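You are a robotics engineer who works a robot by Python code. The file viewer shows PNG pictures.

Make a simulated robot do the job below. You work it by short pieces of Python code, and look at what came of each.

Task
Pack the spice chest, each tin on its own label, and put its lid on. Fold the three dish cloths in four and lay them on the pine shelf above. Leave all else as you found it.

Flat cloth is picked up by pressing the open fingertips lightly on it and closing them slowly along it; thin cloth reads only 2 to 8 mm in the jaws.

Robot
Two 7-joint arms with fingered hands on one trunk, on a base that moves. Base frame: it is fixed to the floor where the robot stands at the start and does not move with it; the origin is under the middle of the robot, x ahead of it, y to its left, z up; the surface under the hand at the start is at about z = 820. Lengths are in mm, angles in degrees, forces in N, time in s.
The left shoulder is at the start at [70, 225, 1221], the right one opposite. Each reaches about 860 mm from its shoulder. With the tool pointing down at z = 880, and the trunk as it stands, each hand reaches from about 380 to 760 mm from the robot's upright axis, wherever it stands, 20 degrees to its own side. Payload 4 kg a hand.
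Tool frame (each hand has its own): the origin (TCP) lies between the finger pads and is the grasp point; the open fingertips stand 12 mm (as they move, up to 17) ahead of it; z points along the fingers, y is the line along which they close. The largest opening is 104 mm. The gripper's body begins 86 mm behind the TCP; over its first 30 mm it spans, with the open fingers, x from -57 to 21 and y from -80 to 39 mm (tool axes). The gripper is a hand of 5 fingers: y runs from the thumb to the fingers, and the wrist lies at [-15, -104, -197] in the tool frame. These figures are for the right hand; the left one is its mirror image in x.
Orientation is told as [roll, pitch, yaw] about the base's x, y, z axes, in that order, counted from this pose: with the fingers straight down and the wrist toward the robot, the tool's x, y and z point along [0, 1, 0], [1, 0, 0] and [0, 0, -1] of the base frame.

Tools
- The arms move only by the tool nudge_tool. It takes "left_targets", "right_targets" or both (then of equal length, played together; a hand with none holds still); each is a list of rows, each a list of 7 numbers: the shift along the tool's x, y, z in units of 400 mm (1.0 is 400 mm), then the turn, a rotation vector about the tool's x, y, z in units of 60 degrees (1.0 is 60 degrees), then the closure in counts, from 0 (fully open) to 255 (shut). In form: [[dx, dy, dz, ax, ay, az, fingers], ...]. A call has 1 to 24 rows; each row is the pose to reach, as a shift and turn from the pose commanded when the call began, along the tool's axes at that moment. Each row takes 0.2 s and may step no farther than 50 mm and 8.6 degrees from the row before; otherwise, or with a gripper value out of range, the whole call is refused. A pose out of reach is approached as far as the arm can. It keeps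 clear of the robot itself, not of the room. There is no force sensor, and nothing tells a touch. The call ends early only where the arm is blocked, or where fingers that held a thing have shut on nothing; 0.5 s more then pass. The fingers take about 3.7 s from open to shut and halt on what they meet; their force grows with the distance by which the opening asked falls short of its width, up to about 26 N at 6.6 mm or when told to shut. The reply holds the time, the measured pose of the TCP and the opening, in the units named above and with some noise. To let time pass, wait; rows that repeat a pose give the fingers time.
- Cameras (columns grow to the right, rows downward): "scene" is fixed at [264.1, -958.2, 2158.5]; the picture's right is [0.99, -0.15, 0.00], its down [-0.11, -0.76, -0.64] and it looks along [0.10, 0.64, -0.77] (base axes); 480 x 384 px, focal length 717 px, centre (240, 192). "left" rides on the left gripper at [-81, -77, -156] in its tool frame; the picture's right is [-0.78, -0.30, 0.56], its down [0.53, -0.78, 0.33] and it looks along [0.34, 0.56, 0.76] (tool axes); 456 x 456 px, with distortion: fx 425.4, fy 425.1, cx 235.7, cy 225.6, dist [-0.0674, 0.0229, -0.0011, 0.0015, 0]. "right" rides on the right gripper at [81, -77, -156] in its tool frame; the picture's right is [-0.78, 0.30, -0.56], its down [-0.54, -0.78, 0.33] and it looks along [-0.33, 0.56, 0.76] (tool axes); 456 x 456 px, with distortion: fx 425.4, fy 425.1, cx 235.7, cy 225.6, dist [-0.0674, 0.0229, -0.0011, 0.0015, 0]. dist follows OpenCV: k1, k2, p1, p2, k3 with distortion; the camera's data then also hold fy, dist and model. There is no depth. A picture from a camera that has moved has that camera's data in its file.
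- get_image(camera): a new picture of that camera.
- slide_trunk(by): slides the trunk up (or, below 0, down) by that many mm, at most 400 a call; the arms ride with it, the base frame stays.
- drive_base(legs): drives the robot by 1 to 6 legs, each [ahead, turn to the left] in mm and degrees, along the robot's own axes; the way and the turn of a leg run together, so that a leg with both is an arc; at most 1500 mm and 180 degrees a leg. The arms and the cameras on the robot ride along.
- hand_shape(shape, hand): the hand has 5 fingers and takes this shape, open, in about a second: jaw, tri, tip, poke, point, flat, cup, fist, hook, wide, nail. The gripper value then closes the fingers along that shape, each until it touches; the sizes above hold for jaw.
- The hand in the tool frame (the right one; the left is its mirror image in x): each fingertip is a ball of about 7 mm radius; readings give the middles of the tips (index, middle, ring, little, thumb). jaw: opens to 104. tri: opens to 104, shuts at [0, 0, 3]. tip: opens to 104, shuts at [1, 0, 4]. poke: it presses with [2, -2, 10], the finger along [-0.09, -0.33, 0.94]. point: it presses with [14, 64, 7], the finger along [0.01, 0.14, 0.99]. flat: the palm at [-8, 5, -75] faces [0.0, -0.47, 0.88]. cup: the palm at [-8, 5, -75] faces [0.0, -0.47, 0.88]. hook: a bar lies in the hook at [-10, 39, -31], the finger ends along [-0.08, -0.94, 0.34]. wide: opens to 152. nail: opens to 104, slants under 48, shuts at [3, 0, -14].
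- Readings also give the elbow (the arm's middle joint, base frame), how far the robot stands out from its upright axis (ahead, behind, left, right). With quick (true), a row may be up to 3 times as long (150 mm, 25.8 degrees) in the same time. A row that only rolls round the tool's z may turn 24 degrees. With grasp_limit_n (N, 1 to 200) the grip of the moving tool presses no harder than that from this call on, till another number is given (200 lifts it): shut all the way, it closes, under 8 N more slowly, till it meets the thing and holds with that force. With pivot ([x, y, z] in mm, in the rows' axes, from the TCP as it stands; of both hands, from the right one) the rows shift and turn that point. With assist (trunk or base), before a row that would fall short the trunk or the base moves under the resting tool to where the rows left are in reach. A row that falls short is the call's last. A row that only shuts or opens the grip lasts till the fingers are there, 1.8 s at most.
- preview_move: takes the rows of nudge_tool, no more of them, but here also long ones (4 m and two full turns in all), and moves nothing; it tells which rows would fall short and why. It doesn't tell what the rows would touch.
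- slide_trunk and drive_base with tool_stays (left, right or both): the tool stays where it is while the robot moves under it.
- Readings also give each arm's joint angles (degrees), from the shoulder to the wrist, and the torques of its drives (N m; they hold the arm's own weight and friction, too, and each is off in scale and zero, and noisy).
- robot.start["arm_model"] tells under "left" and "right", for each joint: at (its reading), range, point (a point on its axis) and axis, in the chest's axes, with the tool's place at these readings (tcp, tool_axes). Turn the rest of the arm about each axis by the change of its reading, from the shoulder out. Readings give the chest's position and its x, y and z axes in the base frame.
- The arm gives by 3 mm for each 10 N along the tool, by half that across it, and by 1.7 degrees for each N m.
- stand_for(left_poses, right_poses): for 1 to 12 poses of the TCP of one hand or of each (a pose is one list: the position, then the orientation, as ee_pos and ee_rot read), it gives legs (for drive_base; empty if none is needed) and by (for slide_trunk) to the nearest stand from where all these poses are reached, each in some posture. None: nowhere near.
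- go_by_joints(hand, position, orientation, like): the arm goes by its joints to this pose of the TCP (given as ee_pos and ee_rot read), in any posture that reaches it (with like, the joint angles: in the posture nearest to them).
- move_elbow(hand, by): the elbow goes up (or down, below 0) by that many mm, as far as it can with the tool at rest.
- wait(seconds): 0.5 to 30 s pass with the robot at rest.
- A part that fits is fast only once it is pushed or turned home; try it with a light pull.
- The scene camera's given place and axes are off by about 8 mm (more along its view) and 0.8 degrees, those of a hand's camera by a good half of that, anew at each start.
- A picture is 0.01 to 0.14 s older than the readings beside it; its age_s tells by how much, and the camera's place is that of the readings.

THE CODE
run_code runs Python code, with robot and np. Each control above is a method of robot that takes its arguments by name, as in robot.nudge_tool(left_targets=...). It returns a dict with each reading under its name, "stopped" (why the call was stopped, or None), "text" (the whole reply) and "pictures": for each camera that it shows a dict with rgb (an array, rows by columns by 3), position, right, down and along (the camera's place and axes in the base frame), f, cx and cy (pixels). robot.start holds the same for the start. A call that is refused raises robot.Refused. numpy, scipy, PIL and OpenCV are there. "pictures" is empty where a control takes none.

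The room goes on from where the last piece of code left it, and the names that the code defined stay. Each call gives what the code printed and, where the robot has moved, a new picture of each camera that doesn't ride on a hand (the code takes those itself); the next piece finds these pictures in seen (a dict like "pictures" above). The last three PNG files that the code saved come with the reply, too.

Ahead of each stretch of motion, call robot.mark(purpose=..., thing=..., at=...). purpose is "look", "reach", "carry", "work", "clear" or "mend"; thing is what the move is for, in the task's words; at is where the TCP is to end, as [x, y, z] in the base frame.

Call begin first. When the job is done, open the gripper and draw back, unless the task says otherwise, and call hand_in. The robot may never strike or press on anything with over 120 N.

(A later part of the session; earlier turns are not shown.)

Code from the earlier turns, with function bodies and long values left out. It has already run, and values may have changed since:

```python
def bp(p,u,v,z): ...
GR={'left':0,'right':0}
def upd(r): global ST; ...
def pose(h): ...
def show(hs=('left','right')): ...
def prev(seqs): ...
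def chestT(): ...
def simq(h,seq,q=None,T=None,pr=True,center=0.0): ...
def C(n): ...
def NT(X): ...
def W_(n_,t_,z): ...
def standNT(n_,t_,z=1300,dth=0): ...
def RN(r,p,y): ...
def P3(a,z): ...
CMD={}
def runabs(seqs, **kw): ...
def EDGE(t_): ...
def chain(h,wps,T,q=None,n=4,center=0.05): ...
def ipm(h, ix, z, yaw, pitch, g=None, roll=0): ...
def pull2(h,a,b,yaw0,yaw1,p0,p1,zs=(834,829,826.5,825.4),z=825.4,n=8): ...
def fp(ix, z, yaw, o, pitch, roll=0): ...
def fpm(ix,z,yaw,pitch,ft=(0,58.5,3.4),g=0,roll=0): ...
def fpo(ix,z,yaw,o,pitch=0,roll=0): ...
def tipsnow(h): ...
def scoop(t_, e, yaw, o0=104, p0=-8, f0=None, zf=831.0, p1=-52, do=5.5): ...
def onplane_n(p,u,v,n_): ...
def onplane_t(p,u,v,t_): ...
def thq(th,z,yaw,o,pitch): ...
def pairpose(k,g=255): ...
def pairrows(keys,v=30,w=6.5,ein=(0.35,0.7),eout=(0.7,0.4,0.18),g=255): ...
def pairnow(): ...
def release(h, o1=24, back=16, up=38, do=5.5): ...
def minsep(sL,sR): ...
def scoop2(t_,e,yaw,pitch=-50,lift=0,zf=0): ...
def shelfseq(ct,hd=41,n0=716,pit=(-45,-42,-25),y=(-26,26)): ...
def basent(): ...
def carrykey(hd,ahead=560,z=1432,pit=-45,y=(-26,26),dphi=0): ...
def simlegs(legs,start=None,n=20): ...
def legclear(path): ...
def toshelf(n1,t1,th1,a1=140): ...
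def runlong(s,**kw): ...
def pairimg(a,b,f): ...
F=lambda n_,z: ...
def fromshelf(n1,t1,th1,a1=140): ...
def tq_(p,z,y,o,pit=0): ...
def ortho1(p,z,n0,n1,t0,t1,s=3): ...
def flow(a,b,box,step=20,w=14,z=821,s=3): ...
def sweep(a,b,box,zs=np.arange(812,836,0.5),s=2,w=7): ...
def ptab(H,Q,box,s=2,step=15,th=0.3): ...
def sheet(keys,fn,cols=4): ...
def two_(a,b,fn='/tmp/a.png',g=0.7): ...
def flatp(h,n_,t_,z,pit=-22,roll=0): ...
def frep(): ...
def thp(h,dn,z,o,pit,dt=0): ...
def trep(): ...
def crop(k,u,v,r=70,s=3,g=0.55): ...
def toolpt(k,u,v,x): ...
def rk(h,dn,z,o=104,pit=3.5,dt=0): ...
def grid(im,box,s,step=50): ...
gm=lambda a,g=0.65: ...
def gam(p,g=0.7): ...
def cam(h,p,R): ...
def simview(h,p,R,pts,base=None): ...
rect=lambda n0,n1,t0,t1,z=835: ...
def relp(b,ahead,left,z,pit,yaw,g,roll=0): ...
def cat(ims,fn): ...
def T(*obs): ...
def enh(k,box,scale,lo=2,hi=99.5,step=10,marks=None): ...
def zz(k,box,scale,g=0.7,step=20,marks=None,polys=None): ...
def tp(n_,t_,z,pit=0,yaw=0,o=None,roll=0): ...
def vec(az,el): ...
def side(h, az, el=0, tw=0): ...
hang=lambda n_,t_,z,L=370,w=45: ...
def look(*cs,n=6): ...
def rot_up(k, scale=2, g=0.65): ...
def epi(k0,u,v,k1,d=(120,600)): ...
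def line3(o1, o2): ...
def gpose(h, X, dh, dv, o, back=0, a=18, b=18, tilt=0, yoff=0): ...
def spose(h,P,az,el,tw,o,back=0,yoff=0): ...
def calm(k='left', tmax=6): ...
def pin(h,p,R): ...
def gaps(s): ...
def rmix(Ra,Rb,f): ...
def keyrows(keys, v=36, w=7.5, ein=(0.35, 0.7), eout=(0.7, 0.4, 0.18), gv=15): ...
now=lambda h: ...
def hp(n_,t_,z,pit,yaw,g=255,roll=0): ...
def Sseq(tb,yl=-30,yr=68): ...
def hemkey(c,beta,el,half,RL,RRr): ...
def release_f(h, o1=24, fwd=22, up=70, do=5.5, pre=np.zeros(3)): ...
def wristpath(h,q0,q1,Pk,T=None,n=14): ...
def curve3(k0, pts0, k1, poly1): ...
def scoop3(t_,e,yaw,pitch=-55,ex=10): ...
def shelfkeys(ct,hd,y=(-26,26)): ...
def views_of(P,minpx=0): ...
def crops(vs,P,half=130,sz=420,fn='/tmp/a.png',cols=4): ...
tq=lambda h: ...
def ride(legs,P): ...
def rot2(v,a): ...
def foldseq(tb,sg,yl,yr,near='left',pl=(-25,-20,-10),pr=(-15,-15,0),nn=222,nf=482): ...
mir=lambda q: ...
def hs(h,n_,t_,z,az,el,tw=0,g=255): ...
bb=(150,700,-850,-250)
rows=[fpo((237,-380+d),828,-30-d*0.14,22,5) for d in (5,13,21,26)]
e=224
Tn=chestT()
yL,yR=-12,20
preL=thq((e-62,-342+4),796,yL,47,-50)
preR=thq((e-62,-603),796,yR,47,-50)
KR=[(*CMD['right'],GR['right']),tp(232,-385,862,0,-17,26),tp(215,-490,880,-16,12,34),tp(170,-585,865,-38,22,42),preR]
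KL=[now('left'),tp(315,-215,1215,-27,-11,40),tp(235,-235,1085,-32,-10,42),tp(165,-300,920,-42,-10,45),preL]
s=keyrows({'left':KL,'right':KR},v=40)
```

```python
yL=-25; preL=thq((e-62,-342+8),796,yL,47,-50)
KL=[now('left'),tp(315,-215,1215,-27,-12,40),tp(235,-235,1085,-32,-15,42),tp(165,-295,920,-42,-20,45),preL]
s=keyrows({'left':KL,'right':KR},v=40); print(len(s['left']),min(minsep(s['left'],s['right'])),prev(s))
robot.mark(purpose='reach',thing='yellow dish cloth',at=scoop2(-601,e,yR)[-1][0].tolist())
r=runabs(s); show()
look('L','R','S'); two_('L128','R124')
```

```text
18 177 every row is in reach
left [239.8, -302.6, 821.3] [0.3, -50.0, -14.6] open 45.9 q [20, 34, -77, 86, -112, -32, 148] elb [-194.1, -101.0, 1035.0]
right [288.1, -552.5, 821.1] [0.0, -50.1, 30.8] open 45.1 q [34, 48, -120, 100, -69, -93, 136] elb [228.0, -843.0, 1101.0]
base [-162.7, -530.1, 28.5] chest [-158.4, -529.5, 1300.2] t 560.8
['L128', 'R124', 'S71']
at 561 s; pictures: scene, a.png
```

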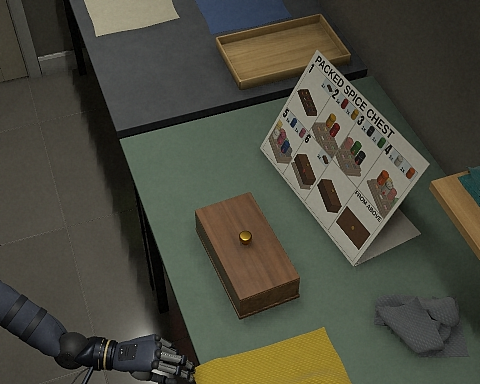

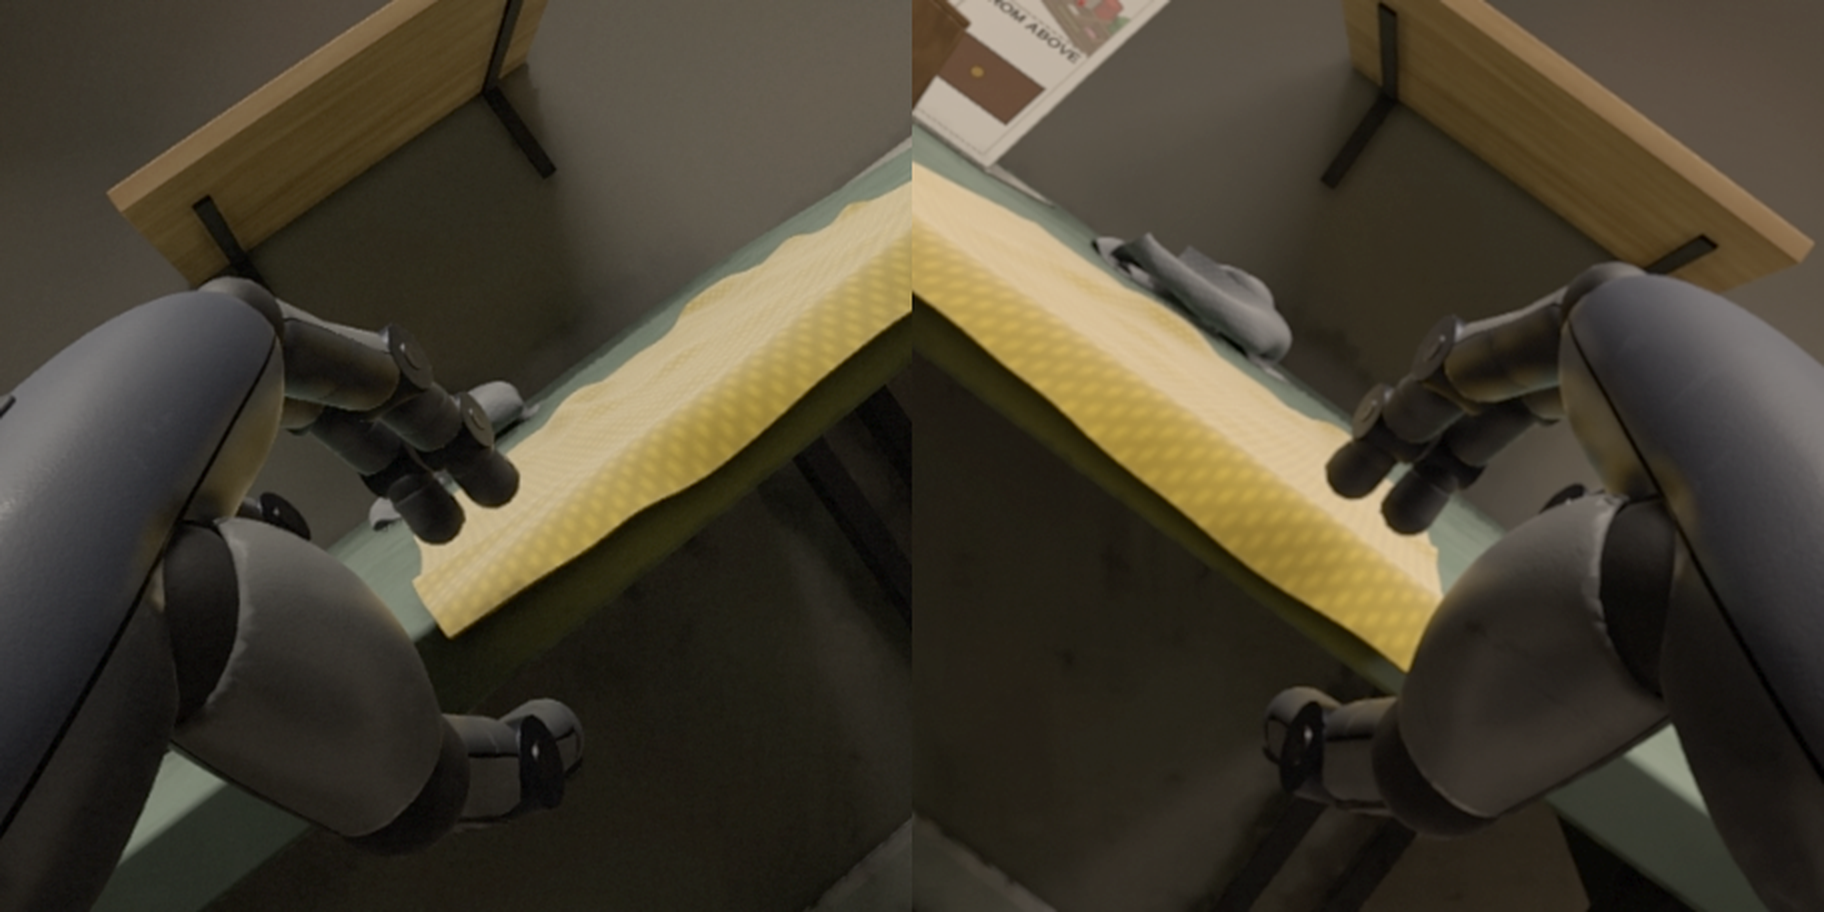

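```python
for n_ in (205,210):
    print('A',n_,onplane_n(C('L128'),450/2,637/2,n_),'mid',onplane_n(C('L128'),700/2,482/2,n_),'R hem',onplane_n(C('R124'),(1408-912)/2,671/2,n_),onplane_n(C('R124'),(1240-912)/2,562/2,n_))
print('right side hem',NT(bp(C('R124'),(1438-912)/2,550/2,820)).round(),onplane_n(C('R124'),(1441-912)/2,594/2,226))
print('left side hem',onplane_n(C('L128'),414/2,580/2,230))
```

```text
A 205 [ 205.  -328.5  815.4] mid [ 205.  -404.   807.7] R hem [ 205.  -622.   805.9] [ 205.  -571.2  803.5]
A 210 [ 210.  -328.2  814.3] mid [ 210.  -405.4  806.4] R hem [ 210.  -622.9  804.6] [ 210.  -570.9  802.2]
right side hem [[ 340. -626.  820.]] [ 226.  -620.4  823.7]
left side hem [ 230.  -328.6  828.8]
at 561 s; pictures: none, as the robot has not moved
```

```python
def scoop4(t_,e,yaw,pitch=-52,ex=0):
    P=[(-22,785,48),(-12,786,47),(-9.8,790,43),(-10,795,37),(-10.3,800,31),(-10.8,805,25),(-11.2,810,18),(-11.4,814.5,12),(-11.4,818.5,7),(-11.2,821.5,3),(-11,823,0)]
    return [thq((e+dn,t_),z,yaw,o+ex*min(1,o/35),pitch) for dn,z,o in P]
sL=scoop4(-344,224,yL,ex=3); sR=scoop4(-607,224,yR)
s={'left':[thq((e-48,-339),791,yL,49,-51),thq((e-34,-342),787,yL,50,-52)]+sL+[sL[-1]]*2,'right':[thq((e-48,-605),791,yR,47,-51),thq((e-34,-607),787,yR,48,-52)]+sR+[sR[-1]]*2}
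r=runabs(s,grasp_limit_n=14); show(); calm('right')
look('L','R','S'); two_('L129','R125')
```

```text
left [276.6, -299.0, 830.5] [-0.1, -51.9, -14.3] open 0.0 q [25, 30, -78, 81, -113, -32, 152] elb [-164.0, -105.0, 1036.0]
right [325.5, -554.5, 830.1] [-0.3, -52.0, 31.1] open 0.0 q [37, 50, -119, 98, -69, -89, 138] elb [237.0, -847.0, 1115.0]
base [-162.7, -530.1, 28.5] chest [-158.8, -529.8, 1301.0] t 565.4
['L129', 'R125', 'S72']
at 565 s; pictures: scene, a.png
```

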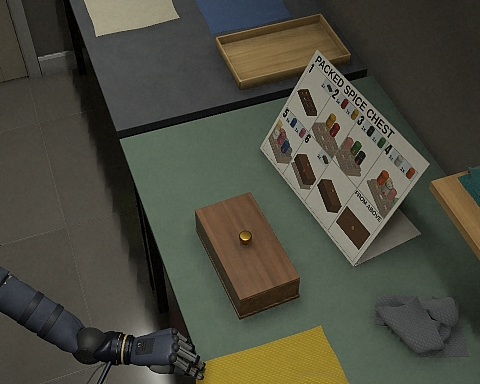

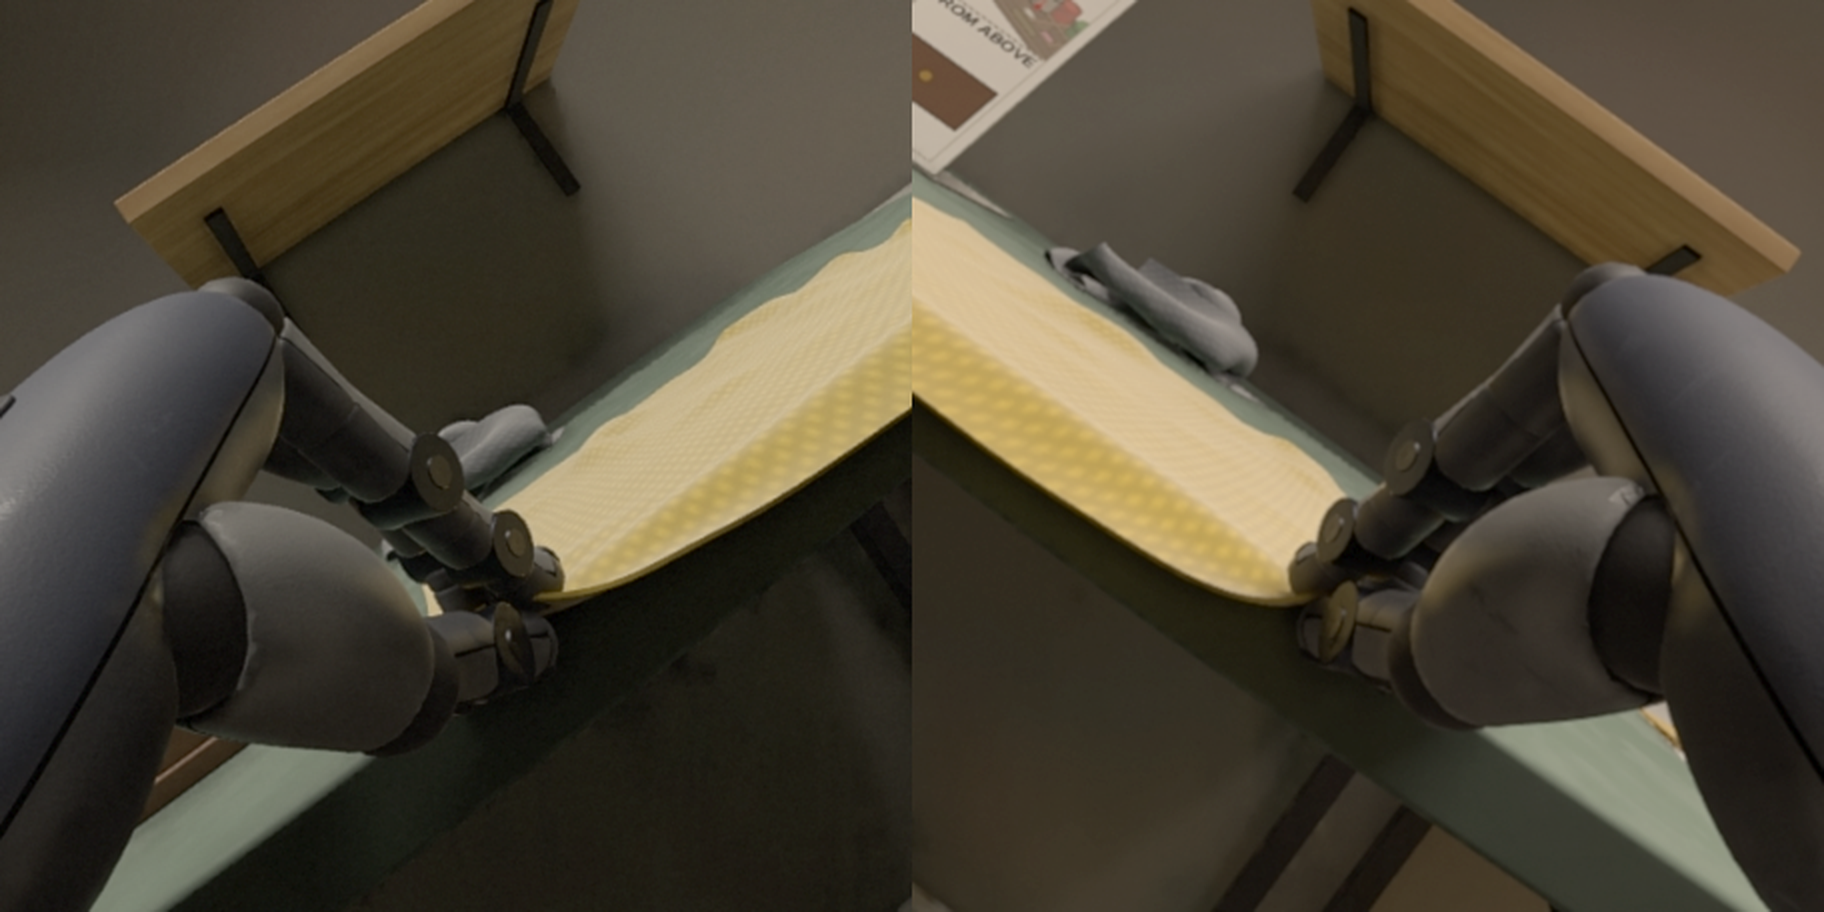

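```python
HD=129.
def pk(cn,ct,z,ph,RL,RRr,hd=None):
    hd=hd or HD; w=np.array([-np.sin(np.radians(ph)),np.cos(np.radians(ph))])*hd; c=np.array([cn,ct])
    return (P3(c+w,z)-RL@[0,-1.5,4.],RL,255),(P3(c-w,z)-RRr@[0,-1.5,4.],RRr,255)
def pkeys(K): return {'left':[k[0] for k in K],'right':[k[1] for k in K]}
tb=-415
RLf=side('left',-45,-50); RRf=RN(0,-14,80)
RL0=RN(0,-46,-22); RR0=RN(0,-44,26)
K1=[(now('left'),now('right')),pk(222,-476,880,0,RN(0,-50,-25),RN(0,-50,20)),pk(262,-470,1000,3,RN(0,-47,-24),RN(0,-46,23)),pk(305,-455,1140,10,RL0,RR0)]
s=keyrows(pkeys(K1),v=34); print(len(s['left']),gaps(s),prev(s))
qs={h:simq(h,s[h],pr=False,center=0.03)[-1][0] for h in s}; print(qs)
P=simlegs([[48,2]]); Tt=standNT(P[-1][0],P[-1][1],1300,P[-1][2]); print(P[-1])
K2=[pk(346+6*u,-430+15*u,1143,12+78*u,rmix(RN(0,-46,-20),RLf,u),rmix(RN(0,-44,28),RRf,u)) for u in np.linspace(0,1,7)]
K3=[pk(352,t_,z,90,side('left',az,-50),RN(0,p_,78)) for t_,z,az,p_ in [(tb-100,1020,-47,-14),(tb-190,928,-48,-15),(tb-72,838,-38,0)]]
for i,h in enumerate(('left','right')): chain(h,[(str(j),k[i]) for j,k in enumerate(K2+K3)],Tt,qs[h],center=0.03)
```

```text
13 [258, 258, 258, 258, 258, 258, 258, 258, 258, 258, 258, 258, 258] every row is in reach
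{'left': array([ 57.75662744,  41.48844961, -70.9159772 , 119.36049463,
         1.995191  , -36.01576223,  65.21923769]), 'right': array([ 27.52911959,  78.62443939, -43.74155675, 136.00585542,
        -8.98133423, -44.83204229,  85.78299234])}
[-213.99931317 -474.69339621   19.66208955]
l 0        [ 317. -303. 1147.] q [58, 39, -70, 119, 3, -38, 64] marg 24 elb [ -74.   22. 1164.] wr [ 121. -216. 1209.]  0 0
l 1        [ 291. -310. 1147.] q [52, 37, -65, 126, 3, -52, 69] marg 17 elb [ -78.   10. 1139.] wr [  92. -238. 1218.]  0 0
l 2        [ 267. -322. 1147.] q [48, 32, -61, 131, 3, -67, 74] marg 12 elb [ -72.  -13. 1114.] wr [  68. -265. 1230.]  0 0
l 3        [ 248. -340. 1147.] q [45, 25, -59, 134, 2, -81, 79] marg 9 elb [ -56.  -47. 1089.] wr [  51. -295. 1244.]  0 0
l 4        [ 233. -361. 1147.] q [42, 16, -58, 135, 0, -95, 85] marg 9 elb [ -37.  -93. 1070.] wr [  42. -327. 1258.]  0 0
l 5        [ 225. -386. 1146.] q [41, 7, -57, 133, -3, -106, 90] marg 9 elb [ -21. -144. 1057.] wr [  42. -358. 1273.]  0 0
l 6        [ 222. -412. 1146.] q [39, -3, -55, 129, -5, -114, 96] marg 0 elb [ -12. -198. 1050.] wr [  51. -388. 1288.]  0 0
l 7        [ 222. -512. 1023.] q [22, -8, -69, 112, -24, -94, 102] marg 15 elb [ -83. -254. 1001.] wr [  52. -482. 1165.]  0 0
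l 8        [ 222. -602.  931.] q [14, -16, -74, 88, -34, -78, 111] marg 6 elb [-111. -315.  999.] wr [  52. -569. 1073.]  0 0
l 9        [ 222. -484.  841.] q [6, -3, -65, 89, -42, -68, 119] marg 19 elb [-170. -260.  975.] wr [  49. -481.  983.]  0 0
r 0        [ 371. -557. 1147.] q [26, 82, -42, 136, -10, -43, 89] marg 7 elb [  74. -955. 1253.] wr [ 191. -670. 1216.]  0 0
r 1        [ 400. -545. 1147.] q [36, 79, -45, 127, 13, -30, 67] marg 17 elb [  88. -947. 1247.] wr [ 242. -677. 1234.]  0 0
r 2        [ 427. -527. 1147.] q [53, 75, -57, 117, 46, -25, 33] marg 27 elb [ 117. -929. 1247.] wr [ 294. -674. 1252.]  0 0
r 3        [ 449. -504. 1147.] q [64, 68, -63, 106, 77, -29, 1] marg 38 elb [ 150. -901. 1247.] wr [ 345. -660. 1270.]  0 0
r 4        [ 466. -477. 1147.] q [67, 59, -60, 94, 92, -40, -19] marg 49 elb [ 184. -861. 1235.] wr [ 392. -636. 1286.]  0 0
r 5        [ 477. -446. 1147.] q [69, 48, -56, 82, 97, -54, -31] marg 61 elb [ 214. -810. 1227.] wr [ 434. -604. 1301.]  0 0
r 6        [ 481. -415. 1147.] q [72, 38, -54, 68, 98, -66, -39] marg 48 elb [ 238. -753. 1230.] wr [ 470. -564. 1313.]  0 0
r 7        [ 481. -515. 1024.] q [54, 47, -46, 70, 101, -61, -55] marg 53 elb [ 193. -812. 1171.] wr [ 465. -664. 1190.]  0 0
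r 8        [ 481. -605.  932.] q [41, 46, -34, 57, 105, -65, -76] marg 49 elb [ 163. -824. 1133.] wr [ 464. -756. 1096.]  0 0
r 9        [ 481. -486.  842.] q [50, 27, -46, 43, 84, -58, -65] marg 41 elb [ 198. -710. 1116.] wr [ 474. -591. 1039.]  0 0
at 565 s; pictures: scene
```

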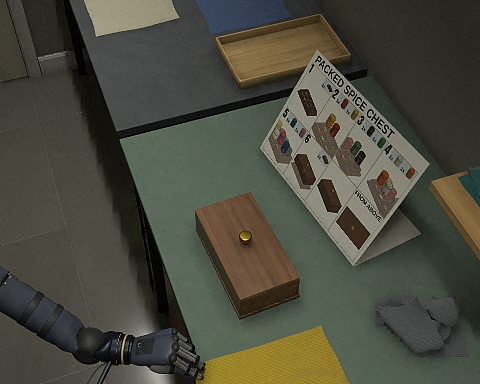

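```python
K1=[((*CMD['left'],255),(*CMD['right'],255)),pk(224,-476,880,0,RN(0,-50,-25),RN(0,-50,20)),pk(270,-468,1000,4,RN(0,-47,-24),RN(0,-46,24)),pk(320,-450,1143,14,RN(0,-46,-20),RN(0,-43,30))]
s=keyrows(pkeys(K1),v=32); print(len(s['left']),prev(s))
robot.mark(purpose='work',thing='yellow dish cloth',at=W_(481,-486,842).tolist())
r=runabs(s)
if not r['stopped']: r=upd(robot.drive_base(legs=[[46,1]]))
CMD.clear(); show(); print(np.round(basent(),1),np.round(pairnow(),1))
k=pairnow(); RLa,RRa=pose('left')[1],pose('right')[1]; RLf=side('left',-52,-40); RRf=RN(0,-14,80)
K2=[(now('left'),now('right'))]+[pk(k[0]+(352-k[0])*u,k[1]+(tb-k[1])*u,1143,k[3]+(90-k[3])*u,rmix(RLa,RLf,u),rmix(RRa,RRf,u)) for u in np.linspace(0,1,6)[1:]]
sT=keyrows(pkeys(K2),v=20,w=6); print(len(sT['left']),gaps(sT),prev(sT))
look('S','L','R'); two_('L130','R126')
```

```text
14 every row is in reach
left [380.6, -232.5, 1145.2] [0.0, -45.7, -8.5] open 0.0 q [69, 42, -83, 119, -4, -38, 79] elb [-60.0, 22.0, 1210.0]
right [493.8, -465.9, 1146.0] [0.0, -43.0, 41.9] open 0.0 q [84, 80, -101, 130, -11, -38, 97] elb [275.0, -914.0, 1289.0]
base [-118.2, -507.5, 29.5] chest [-116.5, -506.5, 1300.2] t 570.2
[-211.5 -476.2   18.7] [ 365.3 -425.1 1141.7   15.1  129.   -44.4  -19.3   31.1]
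15 [258, 258, 258, 258, 258, 258, 258, 258, 258, 258, 258, 257, 257, 258, 258] every row is in reach
['S73', 'L130', 'R126']
at 574 s; pictures: scene, a.png
```

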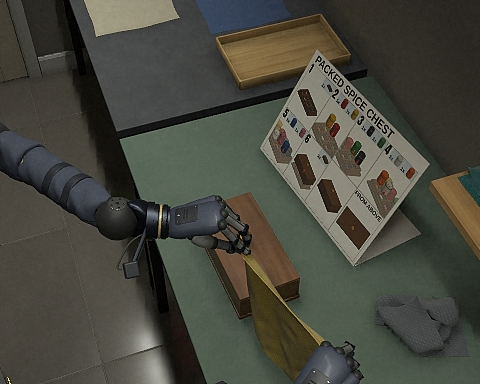

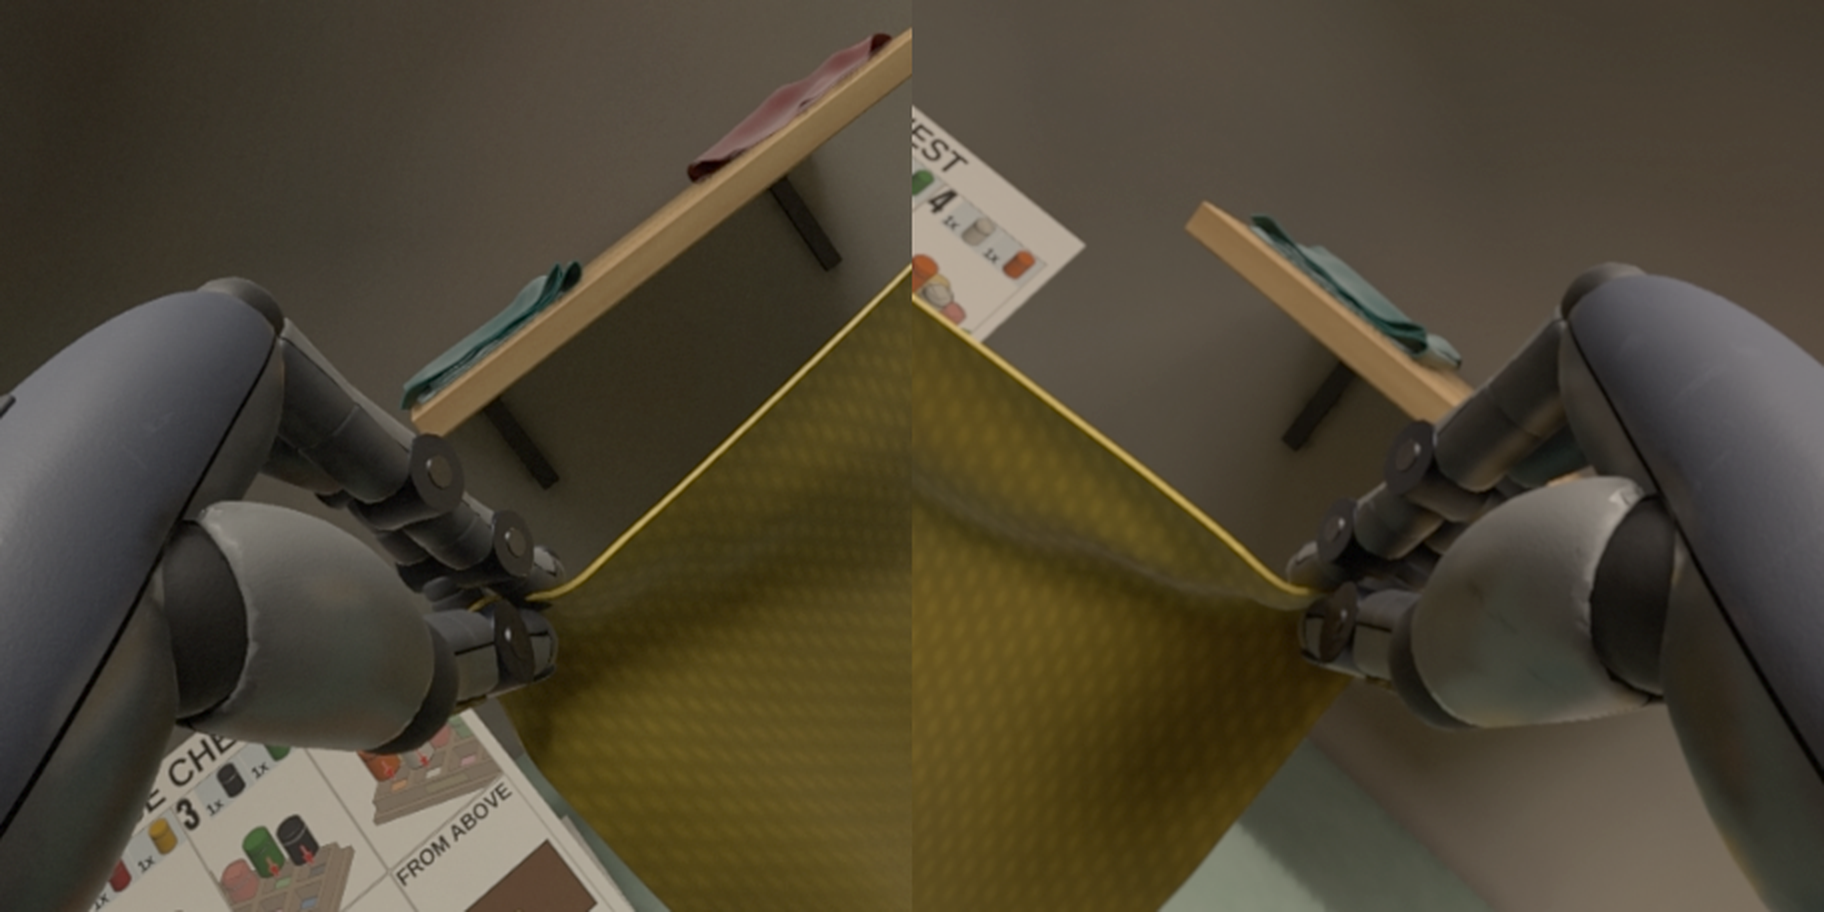

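```python
r=runabs(sT); show()
KD=[((*CMD['left'],255),(*CMD['right'],255))]+[pk(354,t_,z,90,side('left',az,el),RN(0,p_,80)) for t_,z,az,el,p_ in [(tb-14,1116,-52,-40,-14),(tb-46,1078,-52,-42,-14),(tb-100,1020,-51,-45,-14),(tb-150,968,-50,-46,-15),(tb-190,928,-50,-47,-15)]]
s1=keyrows(pkeys(KD),v=22); print(len(s1['left']),gaps(s1),prev(s1))
calm('right'); look('S','L','R'); two_('L131','R127'); cat([zz('S74',(160,220,420,384),4)],'/tmp/b.png')
```

```text
left [294.3, -364.0, 1146.4] [-50.0, -0.1, 48.7] open 0.0 q [53, 18, -68, 135, 11, -96, 122] elb [18.0, -77.0, 1115.0]
right [548.2, -317.6, 1148.7] [-0.1, -14.0, 90.6] open 0.0 q [116, 32, -138, 69, -3, 39, 106] elb [363.0, -683.0, 1413.0]
base [-118.5, -507.6, 29.4] chest [-118.5, -507.4, 1300.4] t 577.3
16 [258, 258, 258, 258, 258, 258, 258, 258, 258, 258, 258, 258, 258, 258, 258, 258] every row is in reach
['S74', 'L131', 'R127']
at 578 s; pictures: scene, a.png, b.png
```

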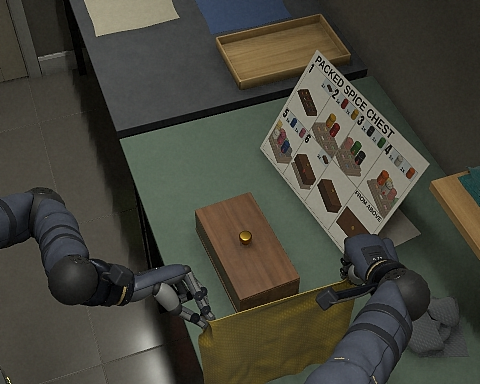

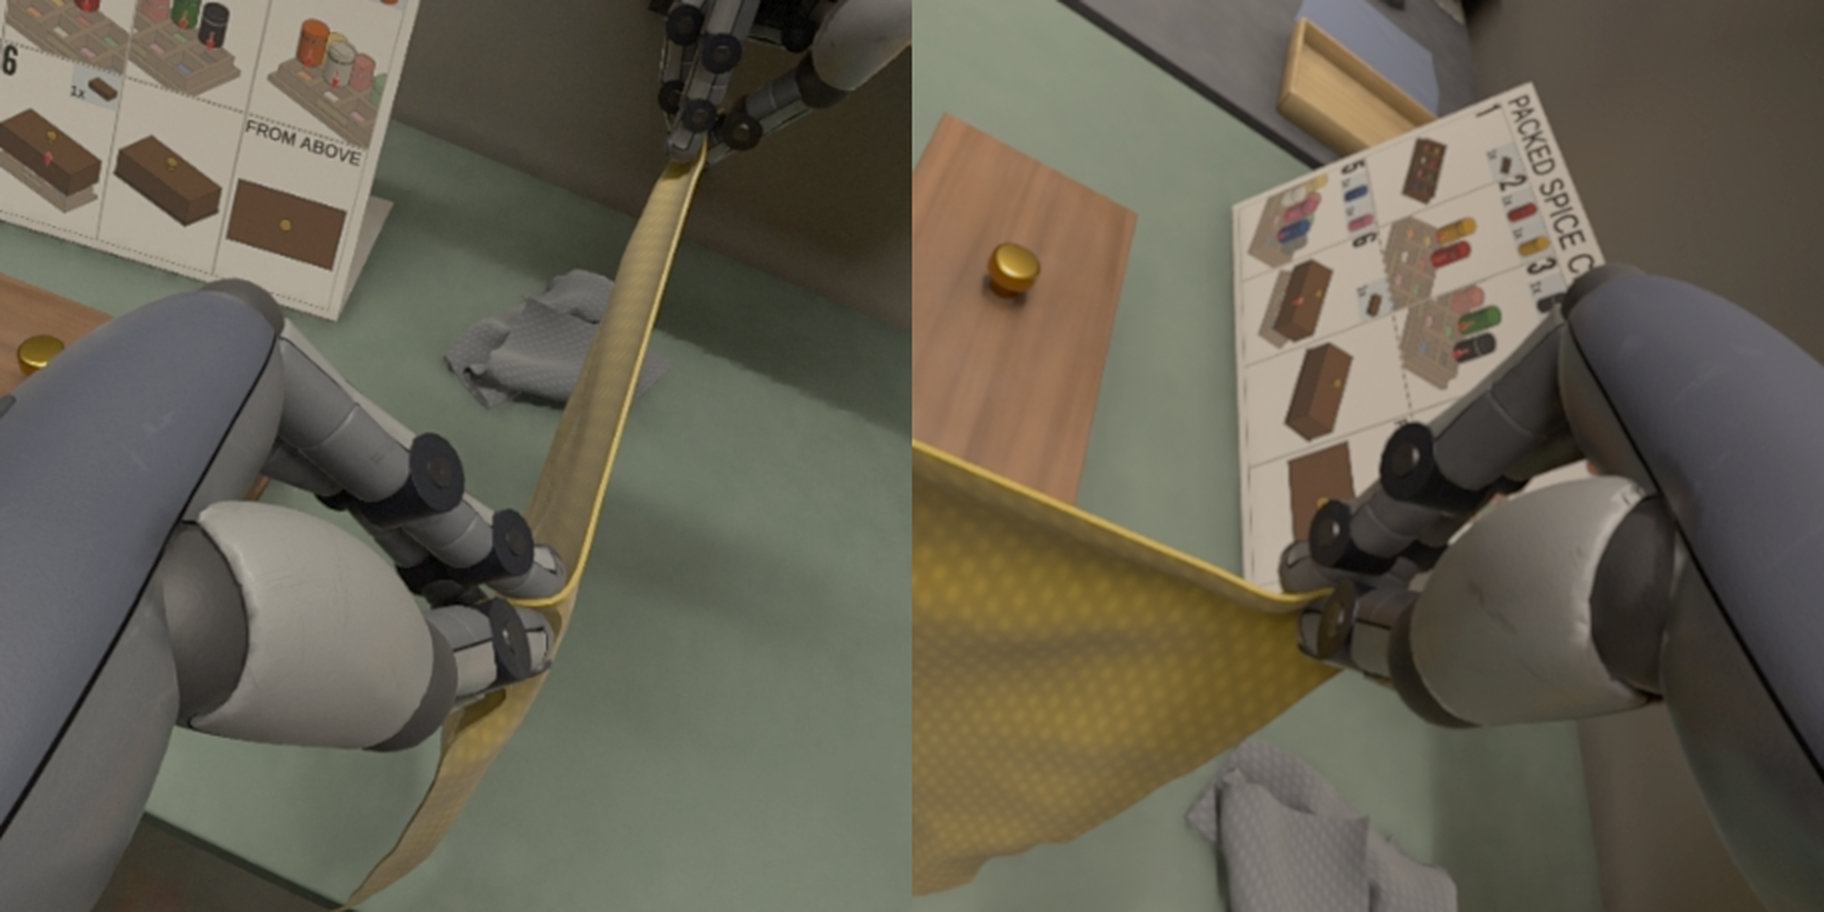

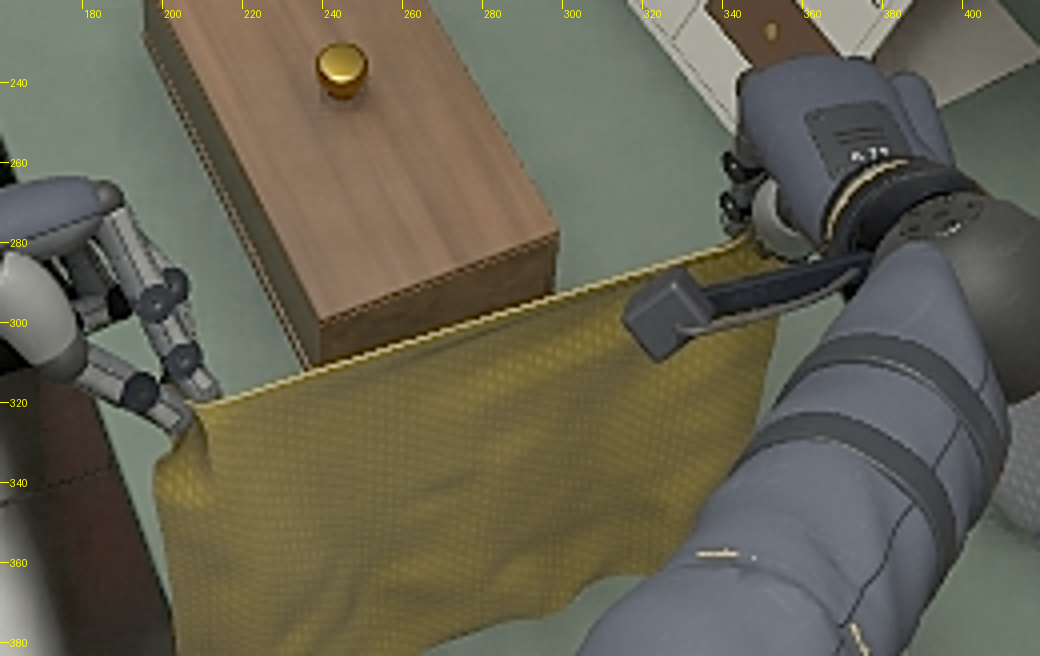

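```python
r=runabs(s1); show()
look('S','L','R'); box=(150,560,-700,-340)
cat([grid(gm(ortho1(C(k),821,*box,1.7)),box,1.7) for k in ('S75','L132','R128')],'/tmp/a.png'); two_('L132','R128','/tmp/b.png')
```

```text
left [333.0, -550.6, 931.1] [-43.2, 0.0, 50.8] open 0.0 q [35, -10, -92, 91, -17, -84, 133] elb [30.0, -256.0, 1036.0]
right [586.5, -503.7, 933.5] [-0.1, -15.1, 91.0] open 0.0 q [80, 50, -117, 55, -9, 49, 78] elb [363.0, -774.0, 1254.0]
base [-118.5, -507.6, 29.4] chest [-118.2, -507.8, 1300.1] t 582.0
['S75', 'L132', 'R128']
at 582 s; pictures: scene, a.png, b.png
```

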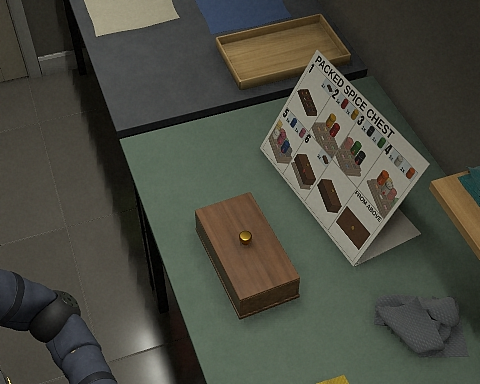

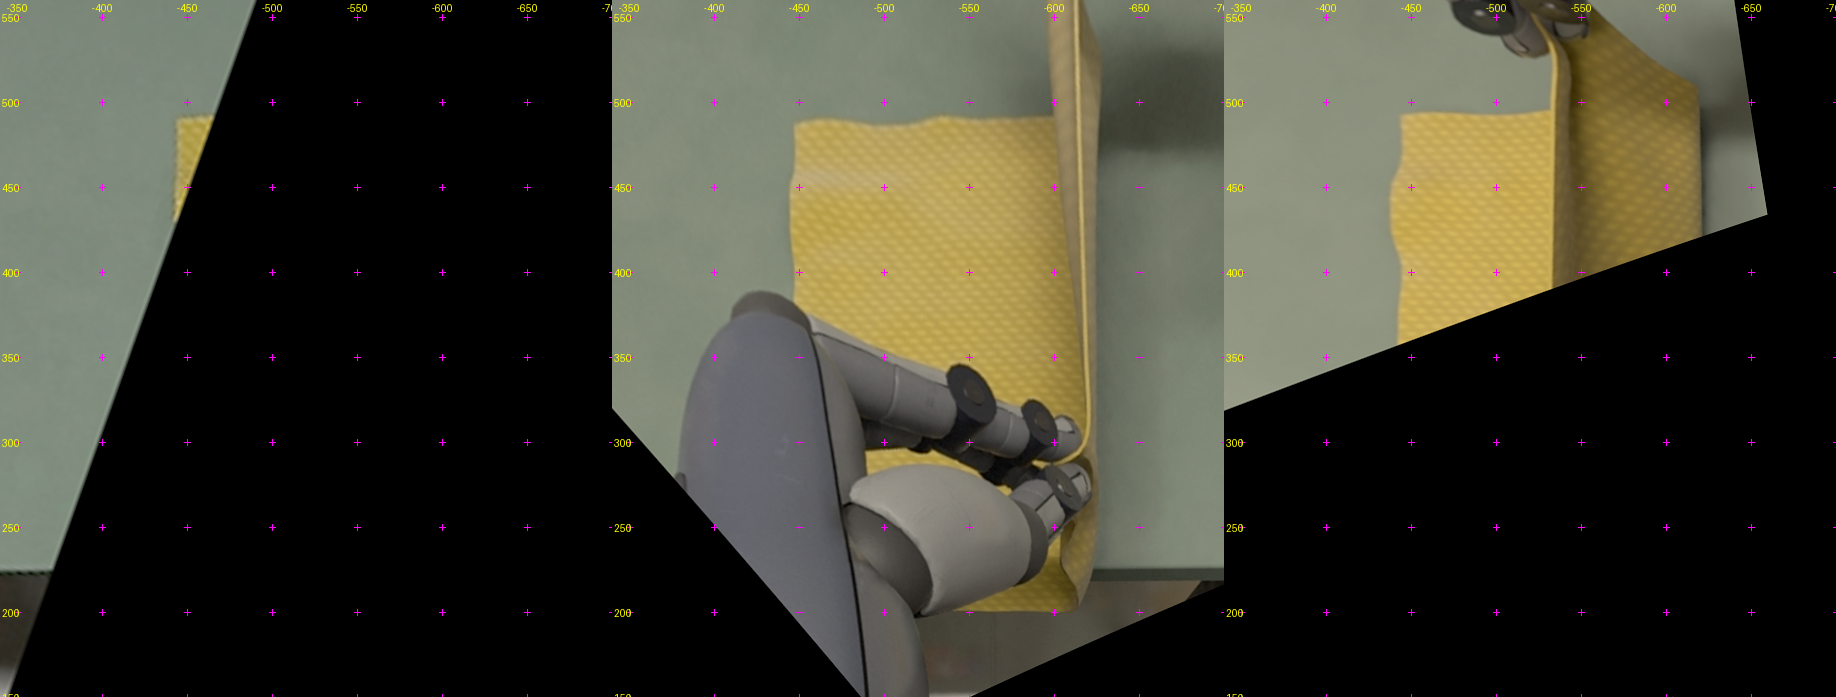

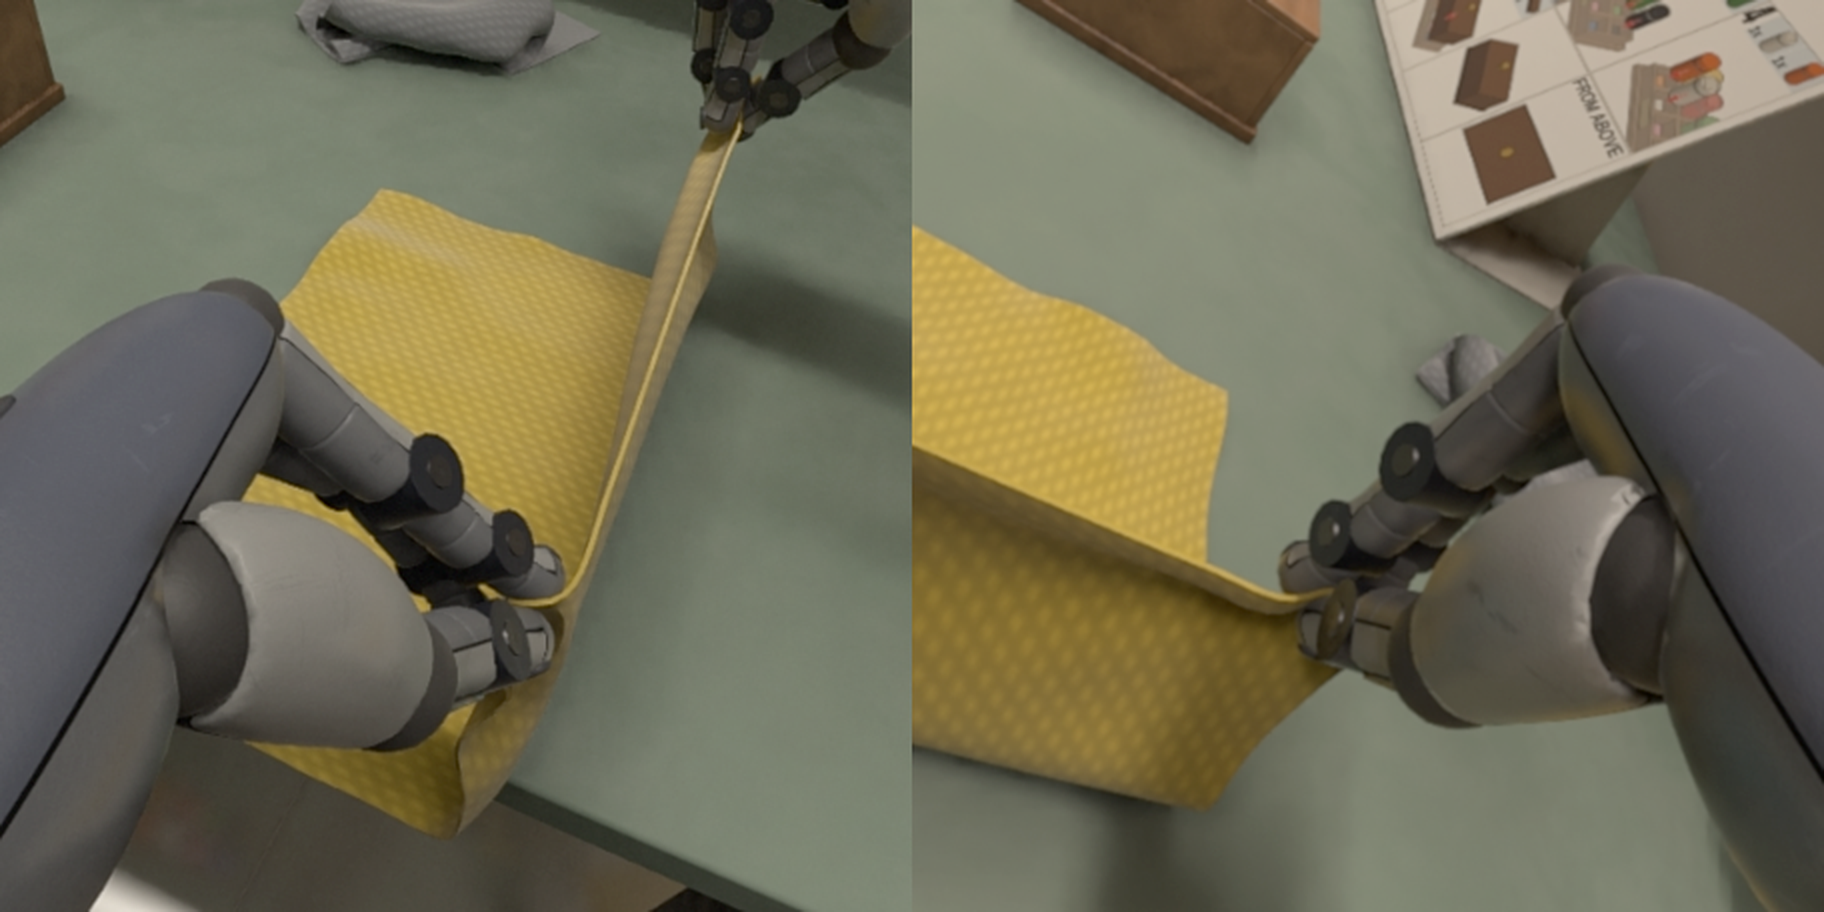

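```python
KE=[((*CMD['left'],255),(*CMD['right'],255))]+[pk(cn,t_,z,90,side('left',az,el),RN(0,p_,80)) for cn,t_,z,az,el,p_ in [(352,-570,924,-47,-48,-12),(350,-520,896,-42,-50,-7),(348,-486,862,-37,-52,-3),(347,-470,836,-34,-54,0)]]
s2=keyrows(pkeys(KE),v=19); print(len(s2['left']),gaps(s2),prev(s2))
r=runabs(s2); show()
look('S','L','R')
cat([grid(gm(ortho1(C(k),823,*box,2)),box,2) for k in ('L133','R129')],'/tmp/a.png'); two_('L133','R129','/tmp/b.png')
```

```text
12 [258, 258, 258, 258, 258, 258, 258, 258, 258, 258, 258, 258] every row is in reach
left [299.7, -419.4, 839.8] [-35.9, 0.1, 66.8] open 0.0 q [30, 3, -90, 92, -20, -88, 140] elb [-23.0, -202.0, 1012.0]
right [554.3, -371.6, 841.3] [0.0, -0.3, 91.0] open 0.0 q [76, 25, -127, 42, -16, 37, 95] elb [371.0, -633.0, 1216.9]
base [-118.5, -507.6, 29.4] chest [-118.3, -507.7, 1300.0] t 585.0
['S76', 'L133', 'R129']
at 585 s; pictures: scene, a.png, b.png
```

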